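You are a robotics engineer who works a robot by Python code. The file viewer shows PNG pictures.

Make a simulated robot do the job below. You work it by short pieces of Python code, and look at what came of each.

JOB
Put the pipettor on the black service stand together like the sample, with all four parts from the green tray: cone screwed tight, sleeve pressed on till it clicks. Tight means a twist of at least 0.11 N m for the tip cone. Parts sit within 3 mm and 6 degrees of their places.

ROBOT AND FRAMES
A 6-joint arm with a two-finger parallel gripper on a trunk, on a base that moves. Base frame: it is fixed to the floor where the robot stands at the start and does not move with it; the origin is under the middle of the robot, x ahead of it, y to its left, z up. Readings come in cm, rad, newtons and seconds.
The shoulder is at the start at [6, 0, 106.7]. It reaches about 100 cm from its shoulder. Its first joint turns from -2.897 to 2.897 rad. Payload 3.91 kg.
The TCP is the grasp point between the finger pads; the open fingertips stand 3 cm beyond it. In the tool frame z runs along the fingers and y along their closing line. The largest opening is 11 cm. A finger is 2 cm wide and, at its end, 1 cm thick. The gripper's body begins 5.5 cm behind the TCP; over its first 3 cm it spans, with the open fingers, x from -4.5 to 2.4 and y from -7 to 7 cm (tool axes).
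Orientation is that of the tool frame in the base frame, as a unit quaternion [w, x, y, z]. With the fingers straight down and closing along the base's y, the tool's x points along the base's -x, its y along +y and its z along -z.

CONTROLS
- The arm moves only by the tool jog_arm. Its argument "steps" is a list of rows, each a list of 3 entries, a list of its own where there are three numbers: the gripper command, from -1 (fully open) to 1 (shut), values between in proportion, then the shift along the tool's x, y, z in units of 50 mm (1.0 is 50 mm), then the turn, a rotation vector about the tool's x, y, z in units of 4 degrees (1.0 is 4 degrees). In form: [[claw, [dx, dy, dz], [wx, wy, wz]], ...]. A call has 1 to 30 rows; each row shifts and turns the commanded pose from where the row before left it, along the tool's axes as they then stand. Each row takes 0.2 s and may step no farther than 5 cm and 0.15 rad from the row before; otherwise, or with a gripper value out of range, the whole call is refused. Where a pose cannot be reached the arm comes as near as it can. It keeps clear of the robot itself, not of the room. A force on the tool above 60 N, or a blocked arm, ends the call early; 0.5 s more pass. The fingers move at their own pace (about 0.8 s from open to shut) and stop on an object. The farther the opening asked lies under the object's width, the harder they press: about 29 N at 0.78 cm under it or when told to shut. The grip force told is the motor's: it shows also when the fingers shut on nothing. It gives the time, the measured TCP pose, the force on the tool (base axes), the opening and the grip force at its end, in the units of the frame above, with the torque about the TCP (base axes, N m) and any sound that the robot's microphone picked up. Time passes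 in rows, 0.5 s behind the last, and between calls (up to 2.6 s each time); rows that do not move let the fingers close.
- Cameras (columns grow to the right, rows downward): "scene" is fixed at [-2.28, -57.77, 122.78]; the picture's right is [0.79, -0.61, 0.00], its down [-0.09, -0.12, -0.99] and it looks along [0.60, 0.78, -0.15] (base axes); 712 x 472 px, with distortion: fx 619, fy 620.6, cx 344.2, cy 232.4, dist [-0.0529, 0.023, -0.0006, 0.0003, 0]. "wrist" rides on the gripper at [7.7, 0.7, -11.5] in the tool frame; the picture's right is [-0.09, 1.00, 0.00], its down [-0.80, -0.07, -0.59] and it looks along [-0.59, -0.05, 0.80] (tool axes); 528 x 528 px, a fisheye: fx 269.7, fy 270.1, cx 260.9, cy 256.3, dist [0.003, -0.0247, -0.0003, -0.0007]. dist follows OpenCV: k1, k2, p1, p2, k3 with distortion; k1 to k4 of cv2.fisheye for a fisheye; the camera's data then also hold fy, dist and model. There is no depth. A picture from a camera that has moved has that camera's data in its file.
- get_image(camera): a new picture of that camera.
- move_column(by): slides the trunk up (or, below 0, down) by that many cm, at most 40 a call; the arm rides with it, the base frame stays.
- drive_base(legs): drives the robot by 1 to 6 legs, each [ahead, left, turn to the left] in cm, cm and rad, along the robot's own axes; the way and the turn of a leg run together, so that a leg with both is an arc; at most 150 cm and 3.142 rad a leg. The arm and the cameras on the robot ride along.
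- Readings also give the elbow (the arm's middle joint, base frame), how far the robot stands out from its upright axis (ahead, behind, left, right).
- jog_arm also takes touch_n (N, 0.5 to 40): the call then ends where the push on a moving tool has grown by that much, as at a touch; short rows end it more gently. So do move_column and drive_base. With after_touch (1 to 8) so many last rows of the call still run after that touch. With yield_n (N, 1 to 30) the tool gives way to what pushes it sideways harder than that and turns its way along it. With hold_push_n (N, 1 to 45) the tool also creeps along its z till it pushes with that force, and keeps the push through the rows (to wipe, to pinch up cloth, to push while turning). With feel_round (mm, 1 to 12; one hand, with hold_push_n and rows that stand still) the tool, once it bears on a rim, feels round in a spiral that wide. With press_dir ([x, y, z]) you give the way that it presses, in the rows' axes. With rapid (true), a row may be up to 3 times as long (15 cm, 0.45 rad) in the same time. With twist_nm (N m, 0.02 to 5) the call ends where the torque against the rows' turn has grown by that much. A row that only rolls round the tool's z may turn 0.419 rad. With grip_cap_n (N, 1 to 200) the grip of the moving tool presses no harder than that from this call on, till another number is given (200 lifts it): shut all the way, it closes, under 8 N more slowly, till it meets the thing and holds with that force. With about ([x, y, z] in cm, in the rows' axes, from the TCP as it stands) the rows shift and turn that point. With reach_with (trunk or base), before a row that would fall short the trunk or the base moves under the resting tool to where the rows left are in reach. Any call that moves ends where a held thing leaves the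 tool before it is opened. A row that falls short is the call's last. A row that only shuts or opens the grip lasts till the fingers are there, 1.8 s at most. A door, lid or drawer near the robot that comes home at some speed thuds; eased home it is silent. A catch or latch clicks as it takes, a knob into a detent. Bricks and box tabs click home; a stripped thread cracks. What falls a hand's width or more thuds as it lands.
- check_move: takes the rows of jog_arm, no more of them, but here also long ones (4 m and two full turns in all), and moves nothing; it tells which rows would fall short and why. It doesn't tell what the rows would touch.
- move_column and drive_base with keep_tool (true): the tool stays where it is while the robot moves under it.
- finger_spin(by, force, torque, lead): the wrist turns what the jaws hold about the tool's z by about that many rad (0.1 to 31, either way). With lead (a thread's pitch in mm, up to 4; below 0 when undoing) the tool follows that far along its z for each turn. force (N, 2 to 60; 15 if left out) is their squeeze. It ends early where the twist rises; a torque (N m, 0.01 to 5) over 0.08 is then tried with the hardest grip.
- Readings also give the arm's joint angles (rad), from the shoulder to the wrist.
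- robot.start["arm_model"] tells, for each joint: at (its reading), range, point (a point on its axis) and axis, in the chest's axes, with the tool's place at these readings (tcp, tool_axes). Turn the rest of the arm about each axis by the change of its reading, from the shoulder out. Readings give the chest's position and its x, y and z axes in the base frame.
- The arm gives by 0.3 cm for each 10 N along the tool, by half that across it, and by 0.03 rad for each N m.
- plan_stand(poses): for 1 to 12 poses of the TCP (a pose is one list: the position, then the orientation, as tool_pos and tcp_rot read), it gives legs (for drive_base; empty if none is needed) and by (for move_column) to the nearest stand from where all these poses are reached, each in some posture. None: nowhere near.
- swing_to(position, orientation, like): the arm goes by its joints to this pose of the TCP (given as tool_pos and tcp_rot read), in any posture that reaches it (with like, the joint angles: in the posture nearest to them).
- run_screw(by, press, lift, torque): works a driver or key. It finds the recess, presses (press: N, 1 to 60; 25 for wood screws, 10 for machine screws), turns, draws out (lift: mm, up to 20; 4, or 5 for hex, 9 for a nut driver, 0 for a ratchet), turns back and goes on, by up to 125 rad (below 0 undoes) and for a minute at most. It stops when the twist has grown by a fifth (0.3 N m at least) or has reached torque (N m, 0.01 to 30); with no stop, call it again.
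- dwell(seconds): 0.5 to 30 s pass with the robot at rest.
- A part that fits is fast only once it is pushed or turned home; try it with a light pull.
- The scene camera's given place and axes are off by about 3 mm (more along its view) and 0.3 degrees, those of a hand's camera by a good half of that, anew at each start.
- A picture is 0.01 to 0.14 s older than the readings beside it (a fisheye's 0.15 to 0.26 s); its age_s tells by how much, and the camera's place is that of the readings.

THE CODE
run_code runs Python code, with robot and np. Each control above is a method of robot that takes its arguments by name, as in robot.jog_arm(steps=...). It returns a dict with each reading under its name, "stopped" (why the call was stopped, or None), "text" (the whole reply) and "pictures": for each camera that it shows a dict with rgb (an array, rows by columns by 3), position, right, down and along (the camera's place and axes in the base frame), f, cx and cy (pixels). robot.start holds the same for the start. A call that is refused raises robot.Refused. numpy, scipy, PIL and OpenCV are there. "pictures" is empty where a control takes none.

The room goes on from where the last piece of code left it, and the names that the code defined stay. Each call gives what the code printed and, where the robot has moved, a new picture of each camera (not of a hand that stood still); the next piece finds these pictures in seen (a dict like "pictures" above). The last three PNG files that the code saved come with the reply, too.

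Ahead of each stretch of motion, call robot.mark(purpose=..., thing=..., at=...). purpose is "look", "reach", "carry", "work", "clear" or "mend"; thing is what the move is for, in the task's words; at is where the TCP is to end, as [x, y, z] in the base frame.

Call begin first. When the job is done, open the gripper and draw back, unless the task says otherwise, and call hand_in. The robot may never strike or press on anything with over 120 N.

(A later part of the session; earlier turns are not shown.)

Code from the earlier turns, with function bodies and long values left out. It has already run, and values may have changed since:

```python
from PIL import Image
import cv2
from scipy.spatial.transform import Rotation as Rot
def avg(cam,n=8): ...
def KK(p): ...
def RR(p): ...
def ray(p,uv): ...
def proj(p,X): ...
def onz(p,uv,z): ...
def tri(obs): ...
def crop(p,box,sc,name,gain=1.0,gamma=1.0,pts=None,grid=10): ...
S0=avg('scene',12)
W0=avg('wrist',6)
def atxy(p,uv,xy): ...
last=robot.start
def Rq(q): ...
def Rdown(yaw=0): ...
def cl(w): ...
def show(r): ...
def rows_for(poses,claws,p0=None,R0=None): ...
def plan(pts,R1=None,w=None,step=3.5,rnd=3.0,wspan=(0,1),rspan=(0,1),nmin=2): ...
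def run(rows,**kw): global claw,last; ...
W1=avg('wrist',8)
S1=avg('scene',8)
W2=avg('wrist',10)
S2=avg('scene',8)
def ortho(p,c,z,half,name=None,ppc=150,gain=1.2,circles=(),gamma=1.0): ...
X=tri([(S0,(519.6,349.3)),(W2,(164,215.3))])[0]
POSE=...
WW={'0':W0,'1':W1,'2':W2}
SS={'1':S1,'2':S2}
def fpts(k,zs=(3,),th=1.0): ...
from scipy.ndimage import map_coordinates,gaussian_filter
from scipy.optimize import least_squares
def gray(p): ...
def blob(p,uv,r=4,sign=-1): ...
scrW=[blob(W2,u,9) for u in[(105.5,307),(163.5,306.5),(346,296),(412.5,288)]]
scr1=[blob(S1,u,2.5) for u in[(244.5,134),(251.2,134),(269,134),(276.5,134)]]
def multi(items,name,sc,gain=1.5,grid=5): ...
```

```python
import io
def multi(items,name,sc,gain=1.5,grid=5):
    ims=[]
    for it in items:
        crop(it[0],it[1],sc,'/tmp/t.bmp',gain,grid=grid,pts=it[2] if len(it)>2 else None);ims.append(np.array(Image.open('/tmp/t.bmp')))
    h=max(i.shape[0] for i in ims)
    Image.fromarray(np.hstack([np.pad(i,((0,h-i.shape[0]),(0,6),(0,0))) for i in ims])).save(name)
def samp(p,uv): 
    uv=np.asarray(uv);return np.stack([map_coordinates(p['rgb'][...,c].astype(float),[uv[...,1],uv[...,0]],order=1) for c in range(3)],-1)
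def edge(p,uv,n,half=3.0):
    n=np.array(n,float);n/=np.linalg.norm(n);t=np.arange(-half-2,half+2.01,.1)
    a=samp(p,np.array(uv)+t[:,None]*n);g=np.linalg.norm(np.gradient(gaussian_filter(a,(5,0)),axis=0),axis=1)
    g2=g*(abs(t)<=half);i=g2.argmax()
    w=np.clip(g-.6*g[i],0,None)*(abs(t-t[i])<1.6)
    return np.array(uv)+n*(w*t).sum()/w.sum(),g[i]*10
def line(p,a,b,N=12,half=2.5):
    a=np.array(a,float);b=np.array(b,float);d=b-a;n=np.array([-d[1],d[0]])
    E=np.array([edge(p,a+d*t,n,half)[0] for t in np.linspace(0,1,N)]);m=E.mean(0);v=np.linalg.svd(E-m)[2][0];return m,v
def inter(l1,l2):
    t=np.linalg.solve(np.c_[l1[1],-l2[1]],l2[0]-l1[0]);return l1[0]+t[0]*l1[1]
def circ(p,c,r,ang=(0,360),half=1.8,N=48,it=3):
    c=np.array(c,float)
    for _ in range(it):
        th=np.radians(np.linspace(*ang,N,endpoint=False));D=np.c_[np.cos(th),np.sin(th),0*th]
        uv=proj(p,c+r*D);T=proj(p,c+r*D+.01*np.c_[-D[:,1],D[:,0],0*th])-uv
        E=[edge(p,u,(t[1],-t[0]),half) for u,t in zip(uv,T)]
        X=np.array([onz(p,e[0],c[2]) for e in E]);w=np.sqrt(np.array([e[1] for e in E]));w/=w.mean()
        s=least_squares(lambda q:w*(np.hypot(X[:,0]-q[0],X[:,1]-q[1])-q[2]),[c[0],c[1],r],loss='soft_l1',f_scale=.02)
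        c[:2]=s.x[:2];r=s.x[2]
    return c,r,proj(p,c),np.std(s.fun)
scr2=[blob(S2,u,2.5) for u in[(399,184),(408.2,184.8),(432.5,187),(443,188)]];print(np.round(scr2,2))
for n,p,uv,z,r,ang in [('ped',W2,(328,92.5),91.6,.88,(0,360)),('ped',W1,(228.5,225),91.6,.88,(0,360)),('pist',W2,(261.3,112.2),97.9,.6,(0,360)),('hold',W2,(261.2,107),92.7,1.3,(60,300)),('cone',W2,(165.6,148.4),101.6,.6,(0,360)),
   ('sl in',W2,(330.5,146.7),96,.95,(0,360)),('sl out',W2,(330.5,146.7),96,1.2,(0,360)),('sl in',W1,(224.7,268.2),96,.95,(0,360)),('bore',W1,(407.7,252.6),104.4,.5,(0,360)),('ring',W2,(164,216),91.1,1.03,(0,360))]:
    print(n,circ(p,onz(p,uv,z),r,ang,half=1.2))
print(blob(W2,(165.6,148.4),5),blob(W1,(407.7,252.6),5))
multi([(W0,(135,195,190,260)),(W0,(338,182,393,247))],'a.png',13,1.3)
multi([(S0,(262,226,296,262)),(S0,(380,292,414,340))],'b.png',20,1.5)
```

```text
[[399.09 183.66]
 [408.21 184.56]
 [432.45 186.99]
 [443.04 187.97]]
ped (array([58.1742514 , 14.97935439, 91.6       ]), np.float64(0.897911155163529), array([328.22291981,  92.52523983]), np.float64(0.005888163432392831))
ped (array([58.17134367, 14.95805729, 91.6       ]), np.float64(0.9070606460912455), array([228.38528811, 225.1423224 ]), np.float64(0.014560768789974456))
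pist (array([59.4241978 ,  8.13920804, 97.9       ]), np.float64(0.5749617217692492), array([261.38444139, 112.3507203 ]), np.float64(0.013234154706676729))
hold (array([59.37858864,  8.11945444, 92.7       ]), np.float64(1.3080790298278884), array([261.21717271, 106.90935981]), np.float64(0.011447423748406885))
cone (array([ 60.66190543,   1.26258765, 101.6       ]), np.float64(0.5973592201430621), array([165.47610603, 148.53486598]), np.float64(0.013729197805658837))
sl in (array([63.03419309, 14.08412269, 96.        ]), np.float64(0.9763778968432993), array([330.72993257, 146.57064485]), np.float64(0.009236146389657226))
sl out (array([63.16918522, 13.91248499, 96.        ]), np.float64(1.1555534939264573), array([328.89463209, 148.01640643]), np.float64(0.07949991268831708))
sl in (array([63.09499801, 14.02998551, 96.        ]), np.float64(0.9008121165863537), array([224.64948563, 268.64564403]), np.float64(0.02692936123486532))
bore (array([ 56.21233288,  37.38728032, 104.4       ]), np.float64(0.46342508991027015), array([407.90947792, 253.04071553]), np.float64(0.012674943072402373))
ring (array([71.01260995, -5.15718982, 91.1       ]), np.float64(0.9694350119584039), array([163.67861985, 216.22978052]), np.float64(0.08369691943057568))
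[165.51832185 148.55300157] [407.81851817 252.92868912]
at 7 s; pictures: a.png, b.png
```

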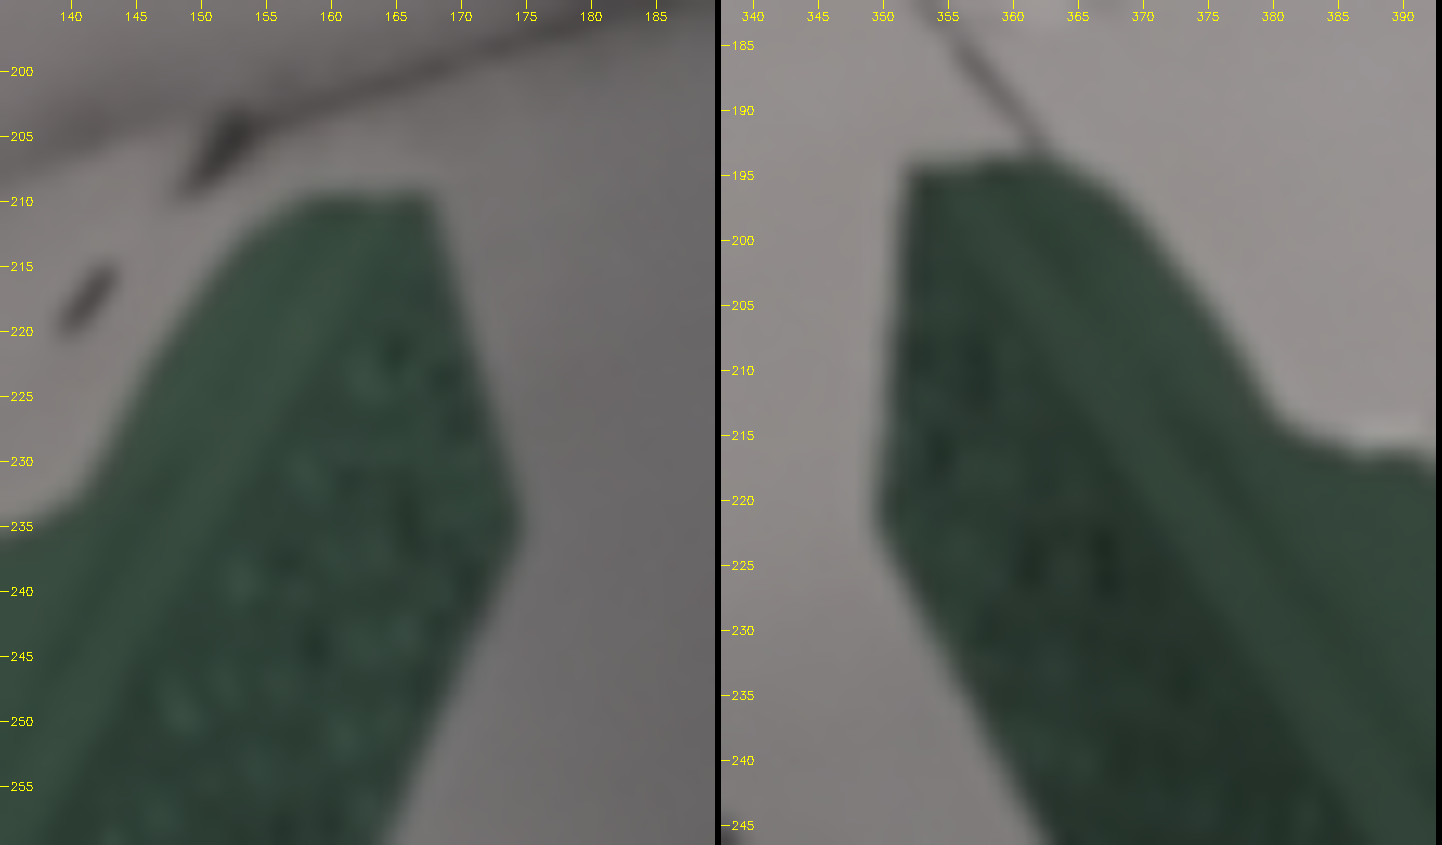

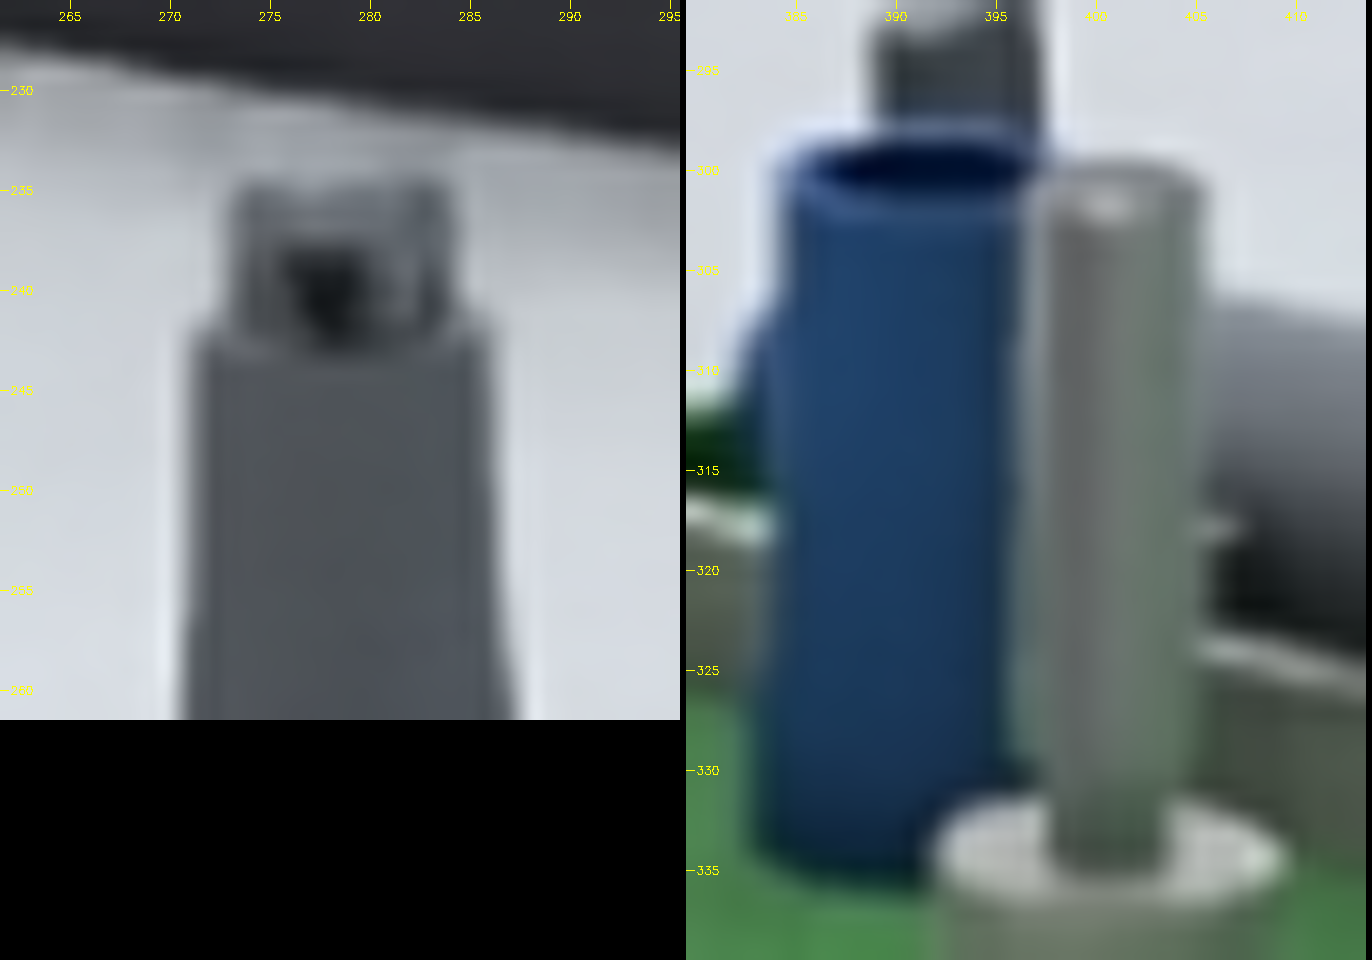

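```python
def fcorn(W,near,far,s):
    near=np.array(near);far=np.array(far)
    l1=line(W,near+(far-near)*.15,near+(far-near)*.85,half=2)
    l2=line(W,near+[s*2,-.1*s],near+[s*5,-.25*s],N=5,half=2); l2=(l2[0],np.array([1,-.07]))
    return l1,inter(l1,l2)
FC={}
for k,ln,lf,le,rn,rf,re in[('0',(167.7,208.7),(175,235.3),(164,259),(351.5,193.8),(349.3,222),(363,246)),('1',(198.6,205),(204.6,232.3),(196,257),(319.2,195.6),(318.6,224.8),(327.5,247)),('2',(222.8,202.6),(227.3,230.5),(221.5,260),(293.9,196.9),(294.8,226.3),(302,260))]:
    o=[]
    for n,f,e,s in[(ln,lf,le,-1),(rn,rf,re,1)]:
        l1,c1=fcorn(WW[k],n,f,s);f=np.array(f);e=np.array(e)
        c2=inter(l1,line(WW[k],f+(e-f)*.12,e,N=30,half=2));o+=[c1,c2]
    FC[k]=np.array(o);print(k,FC[k].round(2).tolist())
def hedge(p,u,v0,v1,slope=0,half=2):
    vs=np.arange(v0,v1+.1,1.);vm=vs.mean();return np.mean([edge(p,(u+slope*(v-vm),v),(1,0),half)[0][0] for v in vs]),vm
def mid(p,ul,ur,v0,v1,half=2):
    a=hedge(p,ul,v0,v1,half=half);b=hedge(p,ur,v0,v1,half=half);return round((a[0]+b[0])/2,2),a[1],round(b[0]-a[0],2)
print('stub',mid(S0,273,284.3,236,240),'body',mid(S0,271,286.3,244,252),mid(S0,270.5,287.3,258,264))
print('cone',mid(S0,437,445.5,287,297),mid(S0,432.5,446.5,334,339),mid(S0,429.5,449,350,356),'hold',mid(S0,392,409,339,346),'ped',mid(S0,359.3,370.7,333,336),'pist',mid(S0,396.3,405.3,302,305),'stem',mid(S0,397.5,403.5,333,334))
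FS={'1':[hedge(S1,267.5,165,193),hedge(S1,282,165,197)],'2':[hedge(S2,424.7,205,238),hedge(S2,435.7,208,240)]};print(FS)
FT={'1':[edge(S1,(265.5,196.6),(0,1))[0],edge(S1,(284.5,201.2),(0,1))[0]],'2':[edge(S2,(422,245),(0,1))[0],edge(S2,(437.5,250.2),(0,1))[0]]};print(FT)
SCR={'1':np.array(scr1),'2':np.array(scr2)}
LM={'ped':{'S':(365.05,331.0),'1':(228.39,225.14),'2':(328.22,92.53)},
    'sleeve':{'S':(391.2,299.9),'1':(224.65,268.65),'2':(330.73,146.57)},
    'pist':{'S':(400.9,300.6),'2':(261.38,112.35)},
    'hold':{'S':(400.65,334.1),'2':(261.22,106.91)},
    'cone':{'S':(441.35,283.6),'2':(165.5,148.55)},
    'body':{'S':(278.5,235.0),'1':(407.87,253.0)},
    'tc':{'S':(319.2,333.3),'1':(254,186),'2':(366.3,44)},
    'tc2':{'S':(559.3,349),'2':(148.5,249.5)},
    'tc3':{'S':(501,386.5),'1':(89,240),'2':(91.5,130.5)},
    'socket':{'S':(212,181),'0':(506,374)},'h1':{'S':(196,364),'0':(272,269)},'h2':{'S':(148,343),'0':(338,255)}}
SIG={'socket':1.2,'h1':1.5,'h2':1.5,'tc':.7,'tc2':.7,'tc3':1.0}
Mp=np.mean([POSE[k][1].inv().apply(WW[k]['position']-POSE[k][0]) for k in WW],0);Mp=np.clip(Mp,[7.65,.65,-11.55],[7.75,.75,-11.45])
MR=Rot.from_matrix([POSE[k][1].inv().as_matrix()@RR(WW[k]) for k in WW]).mean()
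def setcam(p,pos,R):
    q=dict(p);M=R.as_matrix();q.update(position=np.array(pos),right=M[:,0],down=M[:,1],along=M[:,2]);return q
EXTRA=[]
def BA(verbose=True):
    keys=list(POSE);names=list(LM)
    X0=[tri([(S0 if k=='S' else WW[k],uv) for k,uv in LM[n].items()])[0] for n in names]
    x0=np.r_[np.zeros(12),1.0,3.0,2.4,-6.5,2.6,4.6,0,np.zeros(6*len(keys)),np.ravel(X0)]
    def un(x):
        S=setcam(S0,S0['position']+x[:3],Rot.from_rotvec(x[3:6])*Rot.from_matrix(RR(S0)))
        mp=Mp+x[6:9];mr=Rot.from_rotvec(x[9:12])*MR;g=x[12:19]
        P={k:(POSE[k][0]+x[19+6*i:22+6*i],Rot.from_rotvec(x[22+6*i:25+6*i])*POSE[k][1],POSE[k][2]) for i,k in enumerate(keys)}
        C={k:setcam(WW[k],P[k][0]+P[k][1].apply(mp),P[k][1]*mr) for k in keys};C['S']=S
        return S,mp,mr,g,P,C,dict(zip(names,x[19+6*len(keys):].reshape(-1,3)))
    def res(x,d=False):
        S,mp,mr,g,P,C,L=un(x);w,zt,sx,sz,y1,y2,do=g;r={}
        r['prior']=np.r_[(x[:3]@RR(S0))/[.3,.3,.6],x[3:6]/.005,x[6:9]/.18,x[9:12]/.003,(w-1)/.1,(zt-3)/.08,do/.15]
        T=setcam(W0,mp,mr);scr=np.array([[sx,y,sz] for y in(-y2,-y1,y1,y2)])
        r['scrW']=(proj(T,scr)-np.array(scrW)).ravel()/.8
        for i,k in enumerate(keys):
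            p,R,o=P[k];o=o+do
            r['pose'+k]=np.r_[x[19+6*i:22+6*i]/.05,x[22+6*i:25+6*i]/.0025,(p+R.apply(Mp)-WW[k]['position'])/.05,((R*MR)*Rot.from_matrix(RR(WW[k])).inv()).as_rotvec()/.0015]
            if k in FC: r['fc'+k]=((proj(T,[[w,-o/2,zt],[-w,-o/2,zt],[w,o/2,zt],[-w,o/2,zt]])-FC[k])/[.4,.7]).ravel()
            if k in SCR: r['scr'+k]=(proj(S,p+R.apply(scr[::-1]))-SCR[k]).ravel()/.25
            if k in FS:
                e=[]
                for (u,v),s in zip(FS[k],(1,-1)):
                    uv=proj(S,p+R.apply([[-s*w,s*o/2,-3],[-s*w,s*o/2,3]]));e.append(np.interp(v,uv[:,1],uv[:,0])-u)
                r['fs'+k]=np.array([(e[0]+e[1])/2/.12,(e[0]-e[1])/.6])
            if k in FT: r['ft'+k]=np.array([proj(S,p+R.apply([-s*w*.8,s*o/2,zt]))[1]-uv[1] for uv,s in zip(FT[k],(1,-1))])/.4
        for n in names:
            r[n]=np.ravel([proj(C[k],L[n])-uv for k,uv in LM[n].items()])/SIG.get(n,.25)
        for j,f in enumerate(EXTRA): r['ex%d'%j]=np.ravel(f(S,P,C,L))
        return r if d else np.concatenate(list(r.values()))
    s=least_squares(res,x0,x_scale='jac',loss='soft_l1',f_scale=2);out=un(s.x)
    sd=np.sqrt(np.diag(np.linalg.inv(s.jac.T@s.jac)))
    print('cost',s.cost,'\n',s.x[:19].round(4),'\n',sd[:19].round(4))
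    if verbose:
        for k,v in res(s.x,True).items(): print(k,v.round(1))
    for i,n in enumerate(names): print(n,out[6][n].round(3),sd[19+6*len(keys)+3*i:][:3].round(2))
    return out
np.set_printoptions(suppress=True,linewidth=160)
SC,mp,mr,G,PP,CC,L=BA()
```

```text
0 [[167.55, 209.22], [174.81, 234.94], [351.66, 194.36], [349.42, 222.21]]
1 [[198.12, 205.51], [204.34, 232.18], [319.32, 195.76], [318.69, 223.82]]
2 [[222.44, 202.99], [228.06, 229.26], [293.35, 196.88], [294.28, 224.28]]
stub (np.float64(278.6), np.float64(238.0), np.float64(11.41)) body (np.float64(278.63), np.float64(248.0), np.float64(15.33)) (np.float64(278.9), np.float64(261.0), np.float64(16.68))
cone (np.float64(440.95), np.float64(292.0), np.float64(8.52)) (np.float64(440.06), np.float64(336.5), np.float64(14.79)) (np.float64(439.33), np.float64(353.0), np.float64(20.24)) hold (np.float64(400.29), np.float64(342.5), np.float64(16.88)) ped (np.float64(364.72), np.float64(334.5), np.float64(10.65)) pist (np.float64(400.81), np.float64(303.5), np.float64(9.25)) stem (np.float64(400.61), np.float64(333.5), np.float64(6.19))
{'1': [(np.float64(267.4409631140369), np.float64(179.0)), (np.float64(281.58149460667704), np.float64(181.0))], '2': [(np.float64(424.80326285576405), np.float64(221.5)), (np.float64(435.78739895935627), np.float64(224.0))]}
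{'1': [array([265.5       , 196.28172532]), array([284.5       , 201.28740237])], '2': [array([422.        , 244.66117107]), array([437.5       , 250.18958113])]}
cost 19.557765368555877 
 [ 0.5078  0.4036 -0.0689 -0.0047  0.0049 -0.0019 -0.2956 -0.0426  0.0528 -0.0018 -0.0012 -0.0011  0.9448  2.99    2.2831 -6.4507  2.5197  4.5767  0.1774] 
 [0.2025 0.1918 0.2079 0.0019 0.002  0.0021 0.0371 0.0227 0.0813 0.0013 0.002  0.0016 0.0137 0.0728 0.0242 0.0765 0.0189 0.026  0.0268]
prior [ 0.5 -0.1  1.1 -0.9  1.  -0.4 -1.6 -0.2  0.3 -0.6 -0.4 -0.4 -0.6 -0.1  1.2]
scrW [ 0.1  0.1 -0.5  0.3 -0.5 -0.2 -0.2 -0.2]
pose0 [-0.4 -0.1 -0.6  0.1  0.1 -0.7  0.4  0.1  0.5 -0.2 -0.2  0.5]
fc0 [-0.1 -0.1  0.2  0.   0.1 -0.2 -0.2 -0.8]
pose1 [ 0.1  0.9  0.3 -0.1  0.2  0.3 -0.6 -0.9 -0.4 -0.3 -0.3 -0.9]
fc1 [ 0.3 -0.2 -0.1 -0.1 -0.2 -0.3 -0.2 -0.6]
scr1 [ 0.2 -0.1  0.1  0.6  0.1 -0.   0.  -0.2]
fs1 [ 0.3 -0.5]
ft1 [ 0.  -0.6]
pose2 [ 0.3  1.4  0.2 -0.2 -0.4  0.1  0.1 -1.5 -0.1  0.2  0.5 -0.2]
fc2 [ 1.4 -0.4 -0.7  1.1  0.6  0.2  0.3  1. ]
scr2 [-0.9  0.3 -0.   0.2  0.2 -0.4 -0.  -0.4]
fs2 [-0.1 -0.1]
ft2 [ 0.7 -0.6]
ped [-0.1  0.2 -0.1  0.4  0.1 -0.1]
sleeve [ 2.7 -0.2  0.  -0.4  0.6 -0.6]
pist [ 0.5 -0.   0.1 -0.2]
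hold [-0.9  0.  -0.3  0.4]
cone [-0.6  0.2 -0.2  0.3]
body [-0.7  0.2 -0.2  0.4]
tc [-0.9  0.1 -0.3  0.3 -0.1  0.3]
tc2 [ 0. -0.  0. -0.]
tc3 [ 0.1 -0.   0.3  0.1 -0.1 -0.2]
socket [ 0.1 -0.4 -0.2 -0.6]
h1 [ 0. -0.  0. -0.]
h2 [-0.1  0.1 -0.   0.1]
ped [58.475 14.915 91.609] [0.06 0.05 0.1 ]
sleeve [63.297 14.009 96.076] [0.06 0.05 0.1 ]
pist [59.727  8.074 97.86 ] [0.05 0.05 0.1 ]
hold [59.698  8.055 92.665] [0.06 0.05 0.1 ]
cone [ 60.968   1.211 101.599] [0.05 0.05 0.09]
body [ 56.667  37.435 104.2  ] [0.09 0.1  0.12]
tc [52.663 19.428 91.24 ] [0.08 0.08 0.14]
tc2 [75.815 -8.723 91.419] [0.13 0.11 0.15]
tc3 [ 58.446 -11.795  91.309] [0.12 0.13 0.15]
socket [100.334 154.325 104.821] [1.56 2.49 0.56]
h1 [42.808 44.586 80.699] [0.33 0.39 0.35]
h2 [39.987 61.428 80.597] [0.36 0.47 0.4 ]
at 7 s; pictures: none, as the robot has not moved
```

```python
def zat(n,v,u=None):
    X=L[n] if isinstance(n,str) else np.array(n);zs=np.linspace(85,130,200);uv=proj(SC,np.c_[np.full(200,X[0]),np.full(200,X[1]),zs]);return round(float(np.interp(v,uv[::-1,1],zs[::-1])),2)
def sdir(X):
    d=np.array(X)[:2]-SC['position'][:2];d/=np.linalg.norm(d);return np.array([d[1],-d[0],0])
def prof(S,X,zs,r,half=2.5):
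    s=sdir(X);out=[]
    for z in zs:
        c=np.array([X[0],X[1],z]);a=proj(SC,c-s*r);b=proj(SC,c+s*r);k=2*r/np.linalg.norm(b-a)
        e1=edge(S,a,b-a,half)[0];e2=edge(S,b,b-a,half)[0]
        out.append([z,((e1+e2)/2-(a+b)/2)[0]*k,np.linalg.norm(e2-e1)*k])
    return np.array(out)
print('ped bottom',zat('ped',337.3),'holder bottom',zat('hold',348),'piston shoulder',zat('pist',329.5),zat('pist',332),'cone bottom',zat('cone',358.5),'nut top',zat('cone',342),'sleeve bottom',zat('sleeve',333.5),'body shoulder',zat('body',242))
print(prof(S0,L['cone'],np.arange(101.4,92.9,-.4),.8).round(2));print(prof(S0,L['cone'],np.arange(92.4,90.3,-.4),1.4).round(2))
print(prof(S0,L['body'],np.arange(104,99,-.4),1.2).round(2))
print(prof(S0,L['pist'],np.arange(97.6,92.6,-.3),.55).round(2))
print(prof(S0,L['sleeve'],np.arange(96,90,-.5),1.2).round(2))
X=tri([(SC,(519.6,349.4)),(CC['2'],(163.9,216.1))]);print('ring',X)
ortho(CC['2'],(69,5),92.0,15,'a.png',ppc=45);
ortho(CC['2'],X[0],X[0][2],3,'b.png',ppc=150,circles=[(X[0][0],X[0][1],1.0),(X[0][0],X[0][1],.72)]);
```

```text
ped bottom 90.58 holder bottom 90.48 piston shoulder 93.38 92.99 cone bottom 90.54 nut top 93.03 sleeve bottom 90.45 body shoulder 102.92
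[[101.4    0.02   1.16]
 [101.    -0.     1.16]
 [100.6   -0.01   1.19]
 [100.2   -0.01   1.2 ]
 [ 99.8   -0.     1.2 ]
 [ 99.4    0.     1.21]
 [ 99.     0.01   1.21]
 [ 98.6   -0.01   1.27]
 [ 98.2   -0.01   1.38]
 [ 97.8   -0.01   1.59]
 [ 97.4   -0.     1.77]
 [ 97.    -0.01   2.  ]
 [ 96.6   -0.     1.98]
 [ 96.2    0.09   2.2 ]
 [ 95.8    0.03   2.05]
 [ 95.4    0.03   2.06]
 [ 95.     0.03   2.07]
 [ 94.6   -0.04   2.19]
 [ 94.2   -0.05   1.9 ]
 [ 93.8    0.01   2.  ]
 [ 93.4    0.02   2.21]
 [ 93.     0.02   1.84]]
[[92.4  -0.    2.84]
 [92.    0.06  2.95]
 [91.6   0.04  2.91]
 [91.2  -0.05  2.85]
 [90.8   0.01  2.9 ]
 [90.4   0.01  2.74]]
[[104.     0.03   2.04]
 [103.6    0.04   2.07]
 [103.2    0.03   2.09]
 [102.8    0.02   2.73]
 [102.4    0.01   2.75]
 [102.     0.01   2.77]
 [101.6    0.01   2.78]
 [101.2    0.01   2.81]
 [100.8   -0.     2.83]
 [100.4   -0.01   2.86]
 [100.    -0.01   2.94]
 [ 99.6    0.01   3.03]
 [ 99.2    0.02   3.06]]
[[97.6  -0.02  1.38]
 [97.3  -0.02  1.38]
 [97.   -0.02  1.38]
 [96.7  -0.07  1.29]
 [96.4  -0.1   1.3 ]
 [96.1  -0.1   1.28]
 [95.8  -0.    1.46]
 [95.5  -0.01  1.39]
 [95.2   0.11  1.66]
 [94.9   0.    1.51]
 [94.6   0.    1.51]
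 [94.3  -0.04  1.42]
 [94.   -0.06  1.4 ]
 [93.7  -0.05  1.4 ]
 [93.4  -0.03  1.29]
 [93.1   0.08  1.43]
 [92.8   0.01  0.92]]
[[96.   -0.18  1.88]
 [95.5  -0.26  1.94]
 [95.   -0.27  1.97]
 [94.5  -0.36  2.32]
 [94.   -0.5   2.37]
 [93.5  -0.33  2.06]
 [93.   -0.29  1.94]
 [92.5  -0.29  1.93]
 [92.   -0.29  1.94]
 [91.5  -0.39  2.14]
 [91.   -0.29  2.28]
 [90.5  -0.22  2.41]]
ring (array([71.2129985 , -5.05773381, 91.34221562]), [array([-0.3 ,  0.18]), array([-0.2 ,  0.35])])
at 7 s; pictures: a.png, b.png
```

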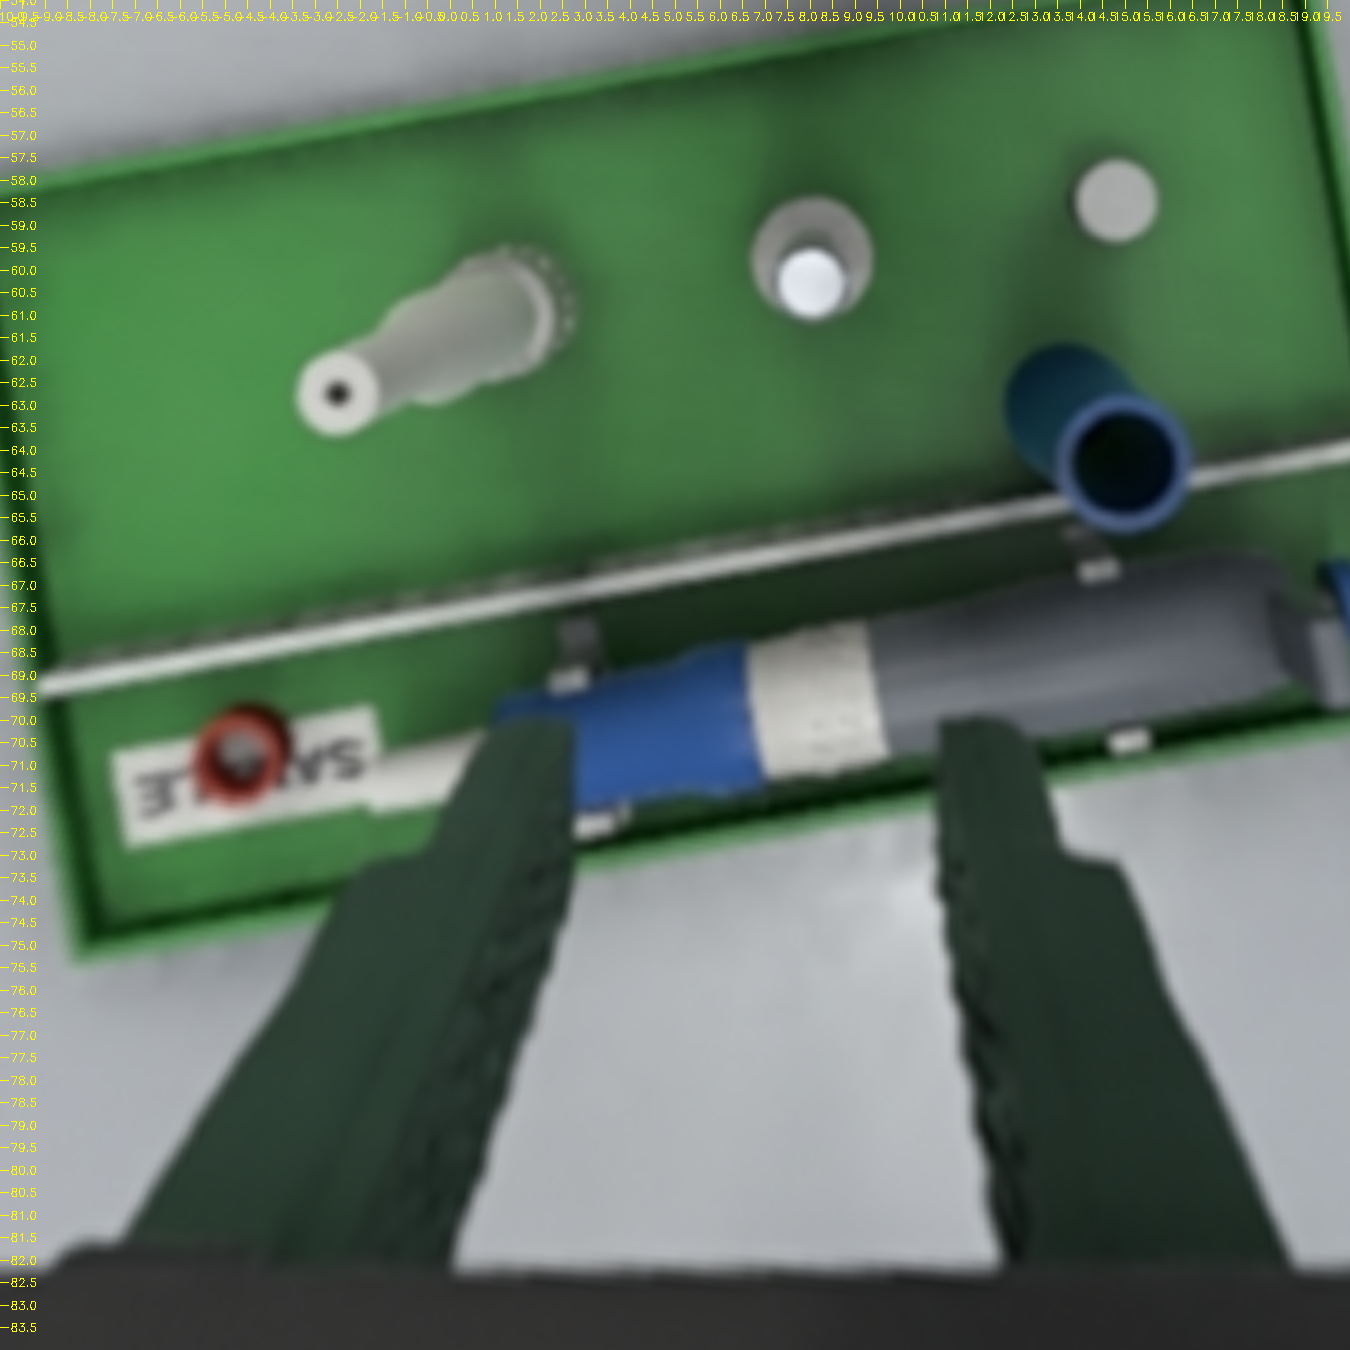

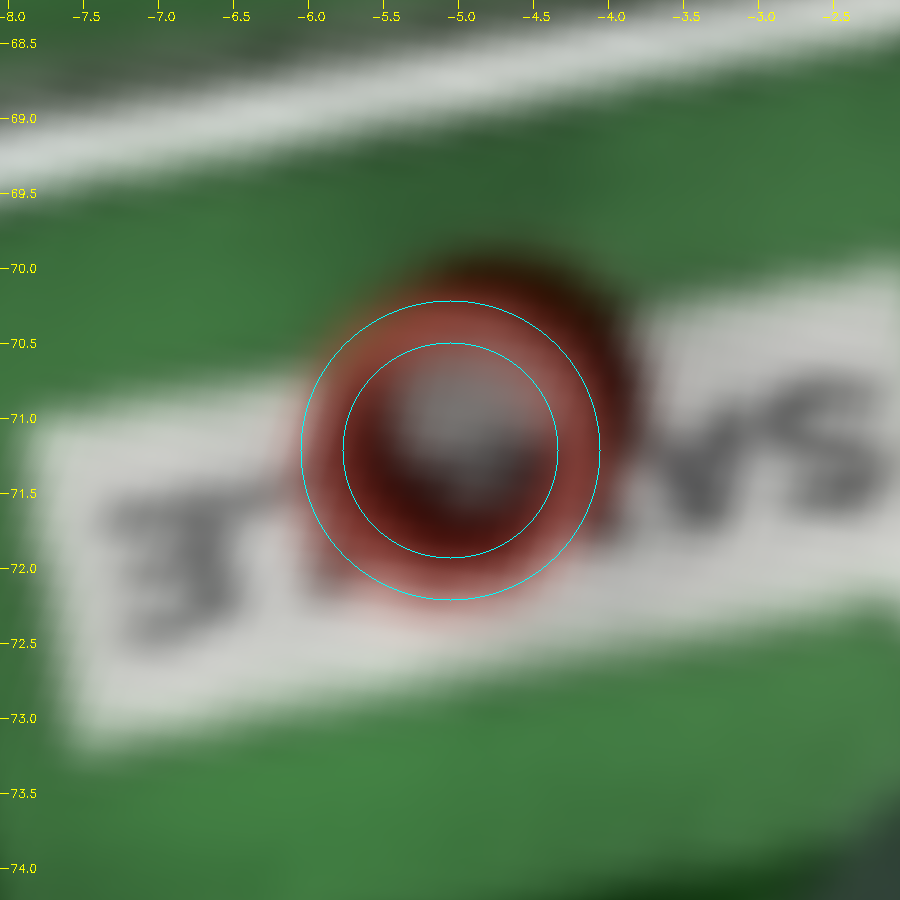

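```python
def snap(k,n=8):
    WW[k]=avg('wrist',n);SS[k]=avg('scene',n);POSE[k]=(np.array(last['tool_pos']),Rq(last['tcp_rot']),last['opening']);RD[k]=last
    p,R=fused(k);print('fused',p.round(3),'rot',(R*Rdown(0).inv()).as_rotvec().round(4),'| read rot',(POSE[k][1]*Rdown(0).inv()).as_rotvec().round(4))
    CC[k]=setcam(WW[k],p+R.apply(mp),R*mr);return CC[k]
RD={}
def fused(k):
    p,R,o=POSE[k];Rc=Rot.from_matrix(RR(WW[k]))*MR.inv();Rf=Rot.concatenate([R,Rc]).mean([1,2.5]);pc=WW[k]['position']-Rf.apply(Mp)
    return (p+pc)/2,Rf
robot.mark(purpose='reach',thing='piston',at=[59.71,8.06,98.3])
r=run(plan([(59.72,8.07,104),(59.72,8.07,101.2)],Rdown(0),w=3.2,step=2.5))
C=snap('3')
print(circ(C,L['pist'],.575),circ(C,L['hold'],1.3,(70,290)))
crop(C,(190,120,330,260),7,'a.png',1.2,pts=proj(C,[L['pist'],L['hold']]))
crop(SS['3'],(360,215,450,355),7,'b.png',1.5)
```

```text
{'stopped': None, 't': 8.7, 'tool_pos': [59.86, 8.17, 101.08], 'tcp_rot': [-0.001, 0.001, 1.0, 0.003], 'force': [0.4, -0.1, 0.4], 'torque': [0.01, -0.03, -0.03], 'opening': 3.21, 'grip_force': 0.0, 'joint angles': [-0.269, 0.707, 0.0, 1.34, 0.005, 1.093, 0.267]}
fused [ 59.786   8.186 101.099] rot [ 0.005   0.0012 -0.0008] | read rot [ 0.006  0.002 -0.002]
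(array([59.78624454,  8.13348699, 97.85982865]), np.float64(0.5810389668806925), array([258.41394106, 212.10427697]), np.float64(0.007550968149809523)) (array([59.73376533,  8.13110161, 92.66525462]), np.float64(1.3015438612760648), array([258.40563053, 181.3527956 ]), np.float64(0.01112900391092525))
at 9 s; pictures: scene, wrist, a.png, b.png
```

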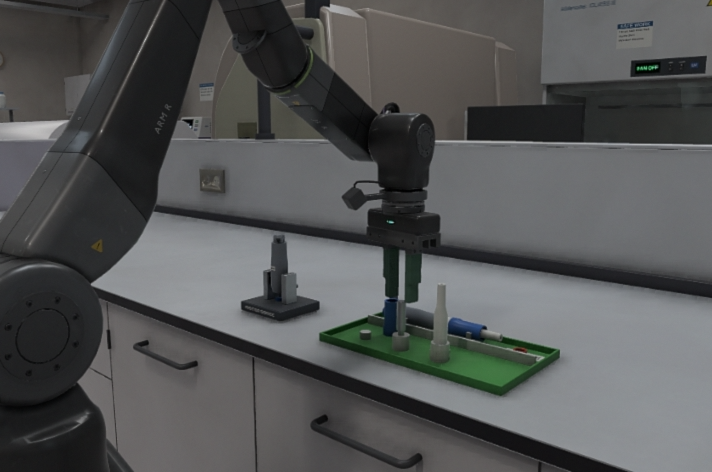

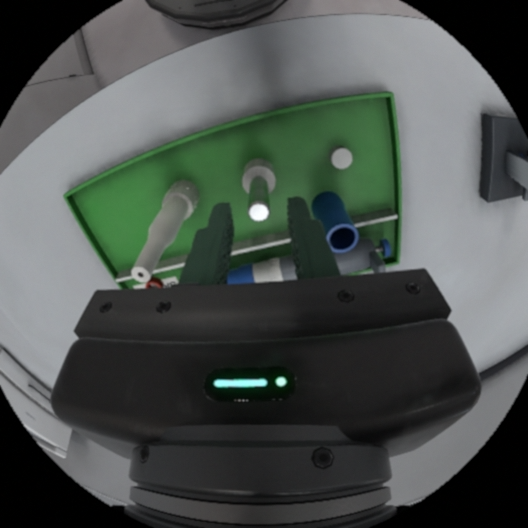

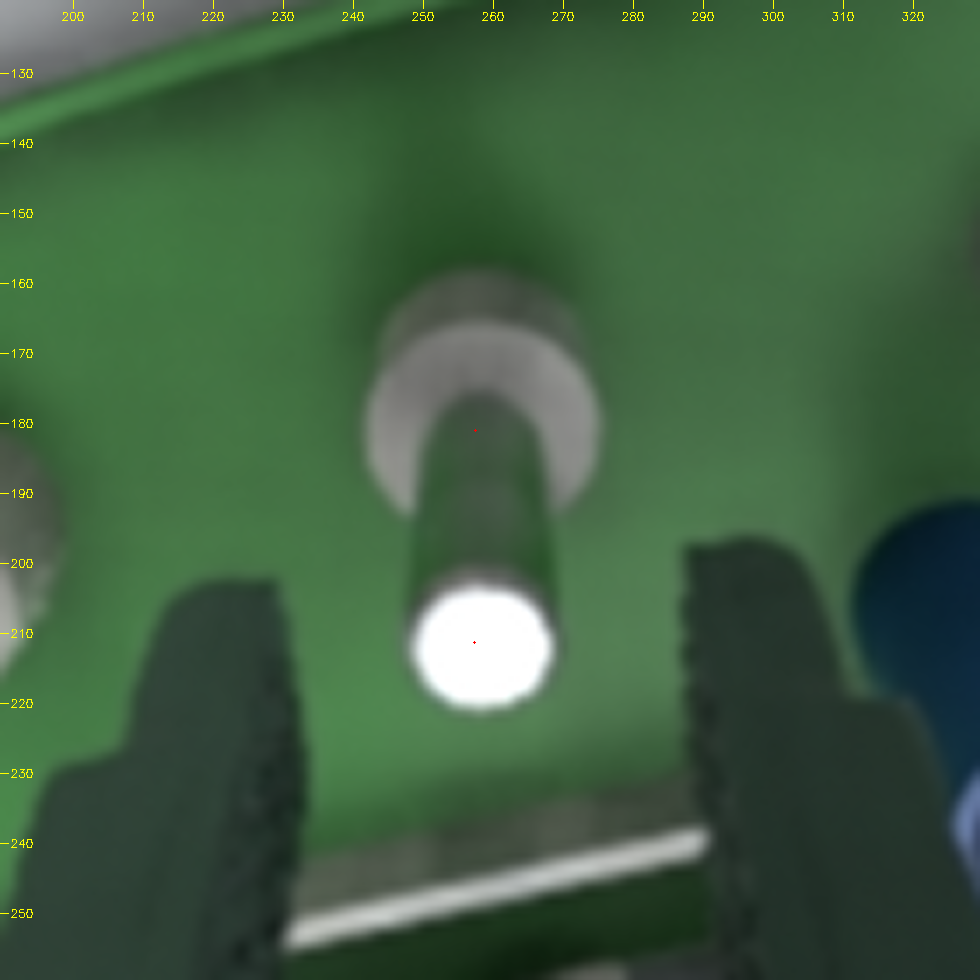

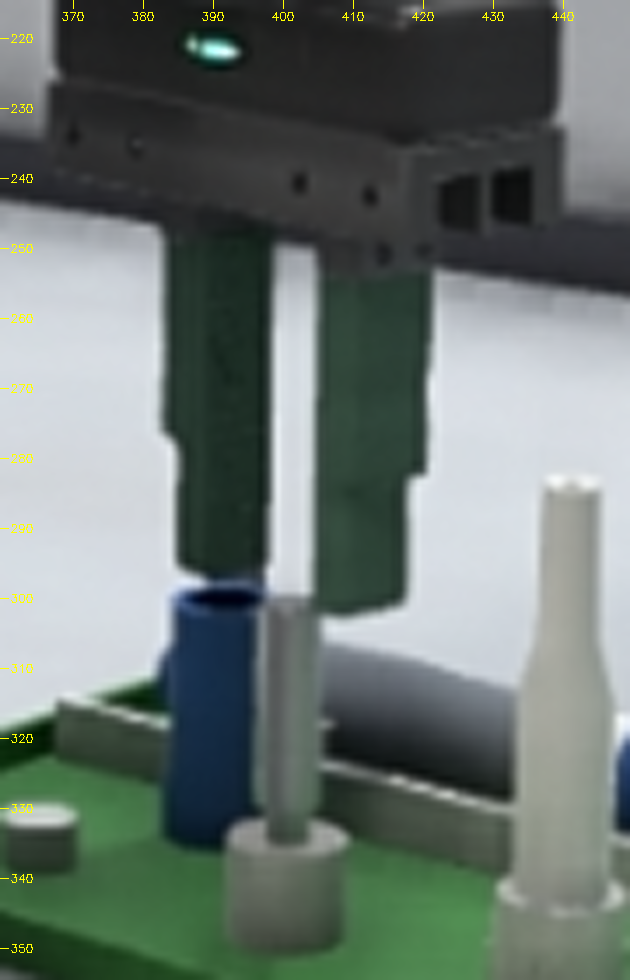

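```python
def addview(k,lms=(),scr=True,fs=None):
    p,R=fused(k);C=CC[k]
    for n,r,ang in lms:
        c=circ(C,L[n],r,ang,half=1.5);LM[n][k]=tuple(c[2]);print(n,c)
    w,zt,sx,sz,y1,y2,do=G
    if scr:
        uv=proj(SC,p+R.apply([[sx,y,sz] for y in(y2,y1,-y1,-y2)]));b=np.array([blob(SS[k],u,2.5) for u in uv]);print('scr',(b-uv).round(2).tolist())
        if np.abs(b-uv-(b-uv).mean(0)).max()<.5: SCR[k]=b
    if fs:
        o=POSE[k][2]+do;e=[]
        for s in(1,-1):
            uv=proj(SC,p+R.apply([[-s*w,s*o/2,fs[0]],[-s*w,s*o/2,fs[1]]]));e.append(hedge(SS[k],uv[:,0].mean(),uv[0,1],uv[1,1]))
        FS[k]=e
addview('3',[('pist',.575,(0,360)),('hold',1.3,(70,290)),('ped',.9,(0,360)),('cone',.6,(0,360)),('sleeve',.96,(0,360))],fs=(-2.5,2))
LM['sleeve']['S']=(391.8,299.9)
SC,mp,mr,G,PP,CC,L=BA(False);print(PP['3'][0],(PP['3'][1]*Rdown().inv()).as_rotvec())
def setpose(p,R):
    global last
    last=dict(last);q=R.as_quat();last['tool_pos']=list(p);last['tcp_rot']=[q[3],q[0],q[1],q[2]]
setpose(*PP['3'][:2])
g=[(L['pist'][0]+L['hold'][0])/2,(L['pist'][1]+L['hold'][1])/2,98.2];print(g)
assert np.hypot(g[0]-59.72,g[1]-8.08)<.12
rows=plan([g],Rdown(0),w=2.2,step=1.2)+[[1,[0,0,0],[0,0,0]]]
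r=run(rows)
C=snap('4')
print(circ(C,L['pist'],.575))
crop(C,(190,160,330,300),7,'a.png',1.2,pts=proj(C,[L['pist'],L['hold']]))
crop(SS['4'],(360,215,450,355),7,'b.png',1.5)
```

```text
pist (array([59.78624457,  8.13348702, 97.85982865]), np.float64(0.5810389700562878), array([258.41394164, 212.10427742]), np.float64(0.007550998184724456))
hold (array([59.73376537,  8.13110166, 92.66525462]), np.float64(1.3015438402871766), array([258.40563123, 181.35279603]), np.float64(0.011128593902484852))
ped (array([58.50998178, 14.99829983, 91.6094894 ]), np.float64(0.892848235120068), array([341.61578733, 158.23659545]), np.float64(0.006491853802114582))
cone (array([ 60.99368476,   1.26630292, 101.59891464]), np.float64(0.592301627037389), array([140.12001709, 274.32880306]), np.float64(0.020271594689756693))
sleeve (array([63.33118391, 14.06471041, 96.07554179]), np.float64(0.9725875641643753), array([342.0959994 , 238.30646434]), np.float64(0.011282411937933242))
scr [[0.1, 0.04], [0.07, -1.9], [0.03, 0.32], [-0.08, 0.08]]
cost 20.267251464707122 
 [ 0.5737  0.4465 -0.1066 -0.0043  0.0047 -0.0015 -0.2949 -0.0458  0.0626 -0.0019 -0.0017 -0.0011  0.9443  2.9855  2.2844 -6.4477  2.518   4.5739  0.1714] 
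 [0.1958 0.1736 0.2017 0.0018 0.0019 0.0021 0.0354 0.0219 0.0802 0.0013 0.0019 0.0016 0.0135 0.073  0.0236 0.0765 0.0183 0.025  0.0252]
ped [58.494 14.953 91.628] [0.05 0.04 0.1 ]
sleeve [63.319 14.034 96.08 ] [0.05 0.04 0.1 ]
pist [59.75   8.109 97.887] [0.04 0.03 0.09]
hold [59.719  8.099 92.677] [0.05 0.04 0.1 ]
cone [ 60.977   1.247 101.601] [0.04 0.04 0.08]
body [ 56.669  37.447 104.221] [0.08 0.09 0.11]
tc [52.685 19.459 91.255] [0.08 0.08 0.14]
tc2 [75.82  -8.673 91.436] [0.13 0.1  0.14]
tc3 [ 58.466 -11.743  91.317] [0.11 0.12 0.14]
socket [100.225 154.203 104.903] [1.55 2.48 0.56]
h1 [42.812 44.594 80.736] [0.32 0.39 0.34]
h2 [39.988 61.427 80.639] [0.35 0.47 0.4 ]
[ 59.76963356   8.1607432  101.09401091] [ 0.00445359  0.00094926 -0.00085067]
[np.float64(59.73430720892354), np.float64(8.103735743775827), 98.2]
{'stopped': None, 't': 10.5, 'tool_pos': [59.85, 8.17, 98.28], 'tcp_rot': [0.0, 0.0, 1.0, -0.002], 'force': [0.3, -1.1, 1.7], 'torque': [-0.01, -0.06, 0.01], 'opening': 1.28, 'grip_force': 28.9, 'joint angles': [-0.272, 0.747, 0.0, 1.365, -0.003, 1.028, 0.274]}
fused [59.859  8.193 98.26 ] rot [-0.0035 -0.001   0.0009] | read rot [-0.004  0.     0.   ]
(array([59.85738648,  8.19801346, 97.88715455]), np.float64(0.5625098178011142), array([259.52107656, 237.2015357 ]), np.float64(0.013080690206378436))
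at 11 s; pictures: scene, wrist, a.png, b.png
```

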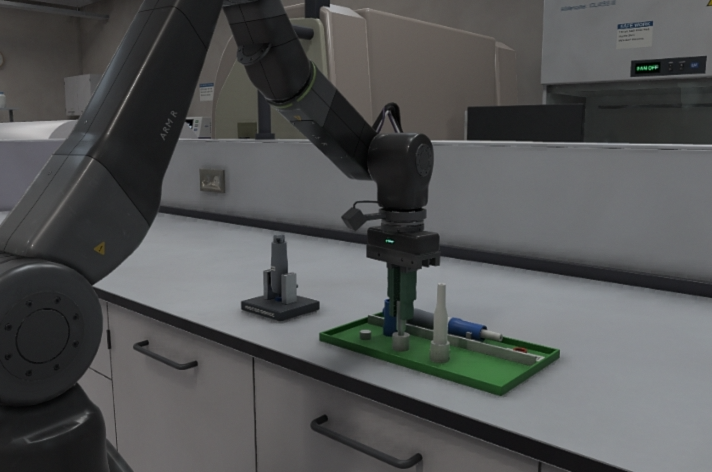

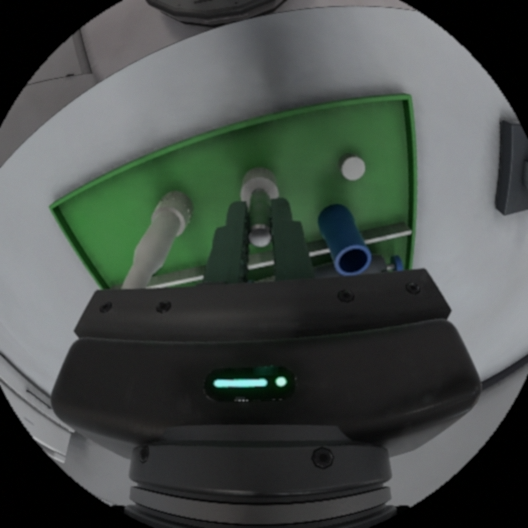

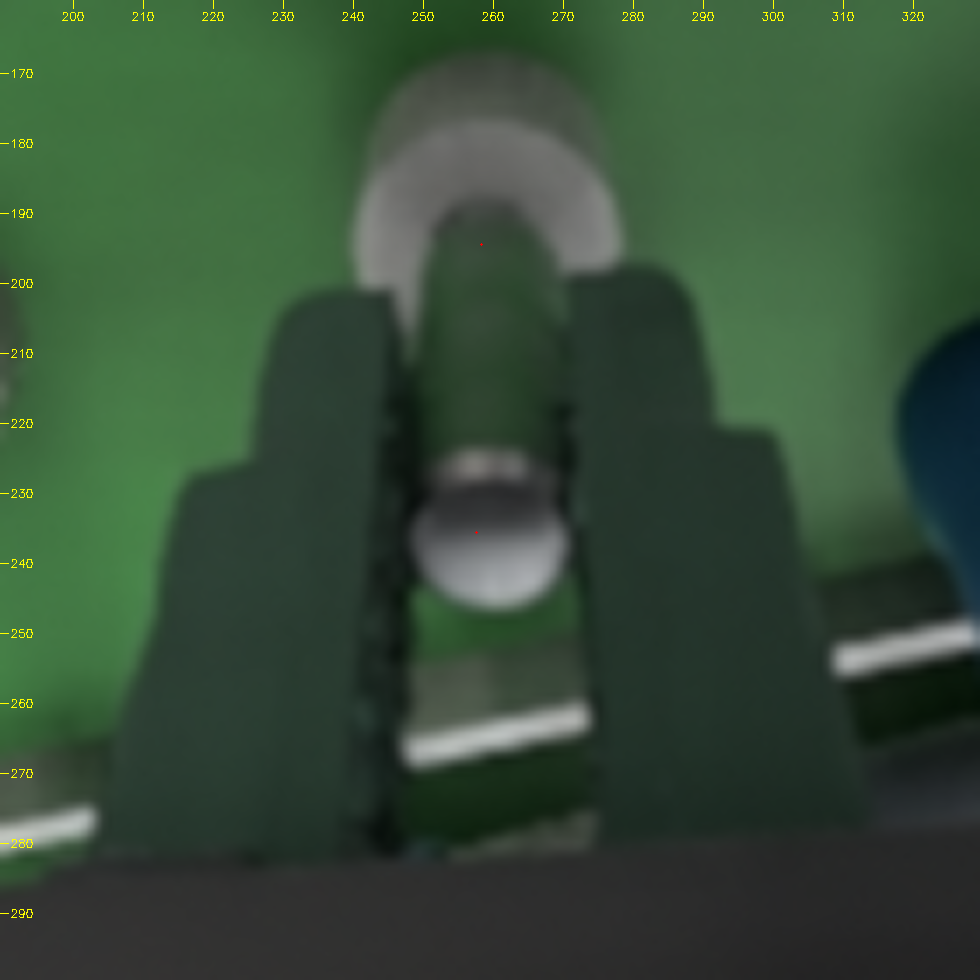

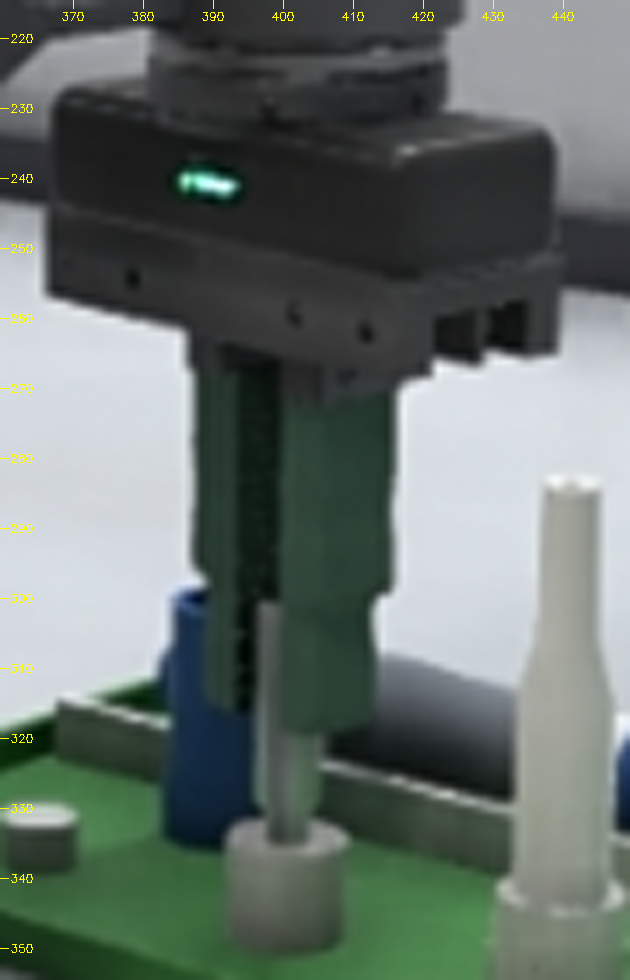

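```python
setpose(*fused('4'))
B=L['body'].copy()
robot.mark(purpose='carry',thing='piston',at=[B[0],B[1],109.2])
rows=plan([(59.83,8.17,106),(58.3,22,114.5),(B[0],B[1],114.5),(B[0],B[1],113.0)],Rdown(0),step=3.0,rnd=4)
r=run(rows)
C=snap('5')
crop(C,(200,130,320,260),8,'a.png',1.4,pts=proj(C,[B]))
crop(SS['5'],(245,170,315,260),11,'b.png',1.5)
```

```text
{'stopped': None, 't': 15.2, 'tool_pos': [56.54, 37.23, 113.14], 'tcp_rot': [0.003, 0.0, 1.0, 0.0], 'force': [0.4, -0.5, 0.3], 'torque': [-0.04, -0.02, 0.02], 'opening': 1.28, 'grip_force': 28.7, 'joint angles': [-0.74, 0.775, 0.0, 0.857, -0.003, 1.503, 0.742]}
fused [ 56.548  37.272 113.206] rot [-0.001  -0.0078  0.0008] | read rot [ 0.    -0.006  0.   ]
at 15 s; pictures: scene, wrist, a.png, b.png
```

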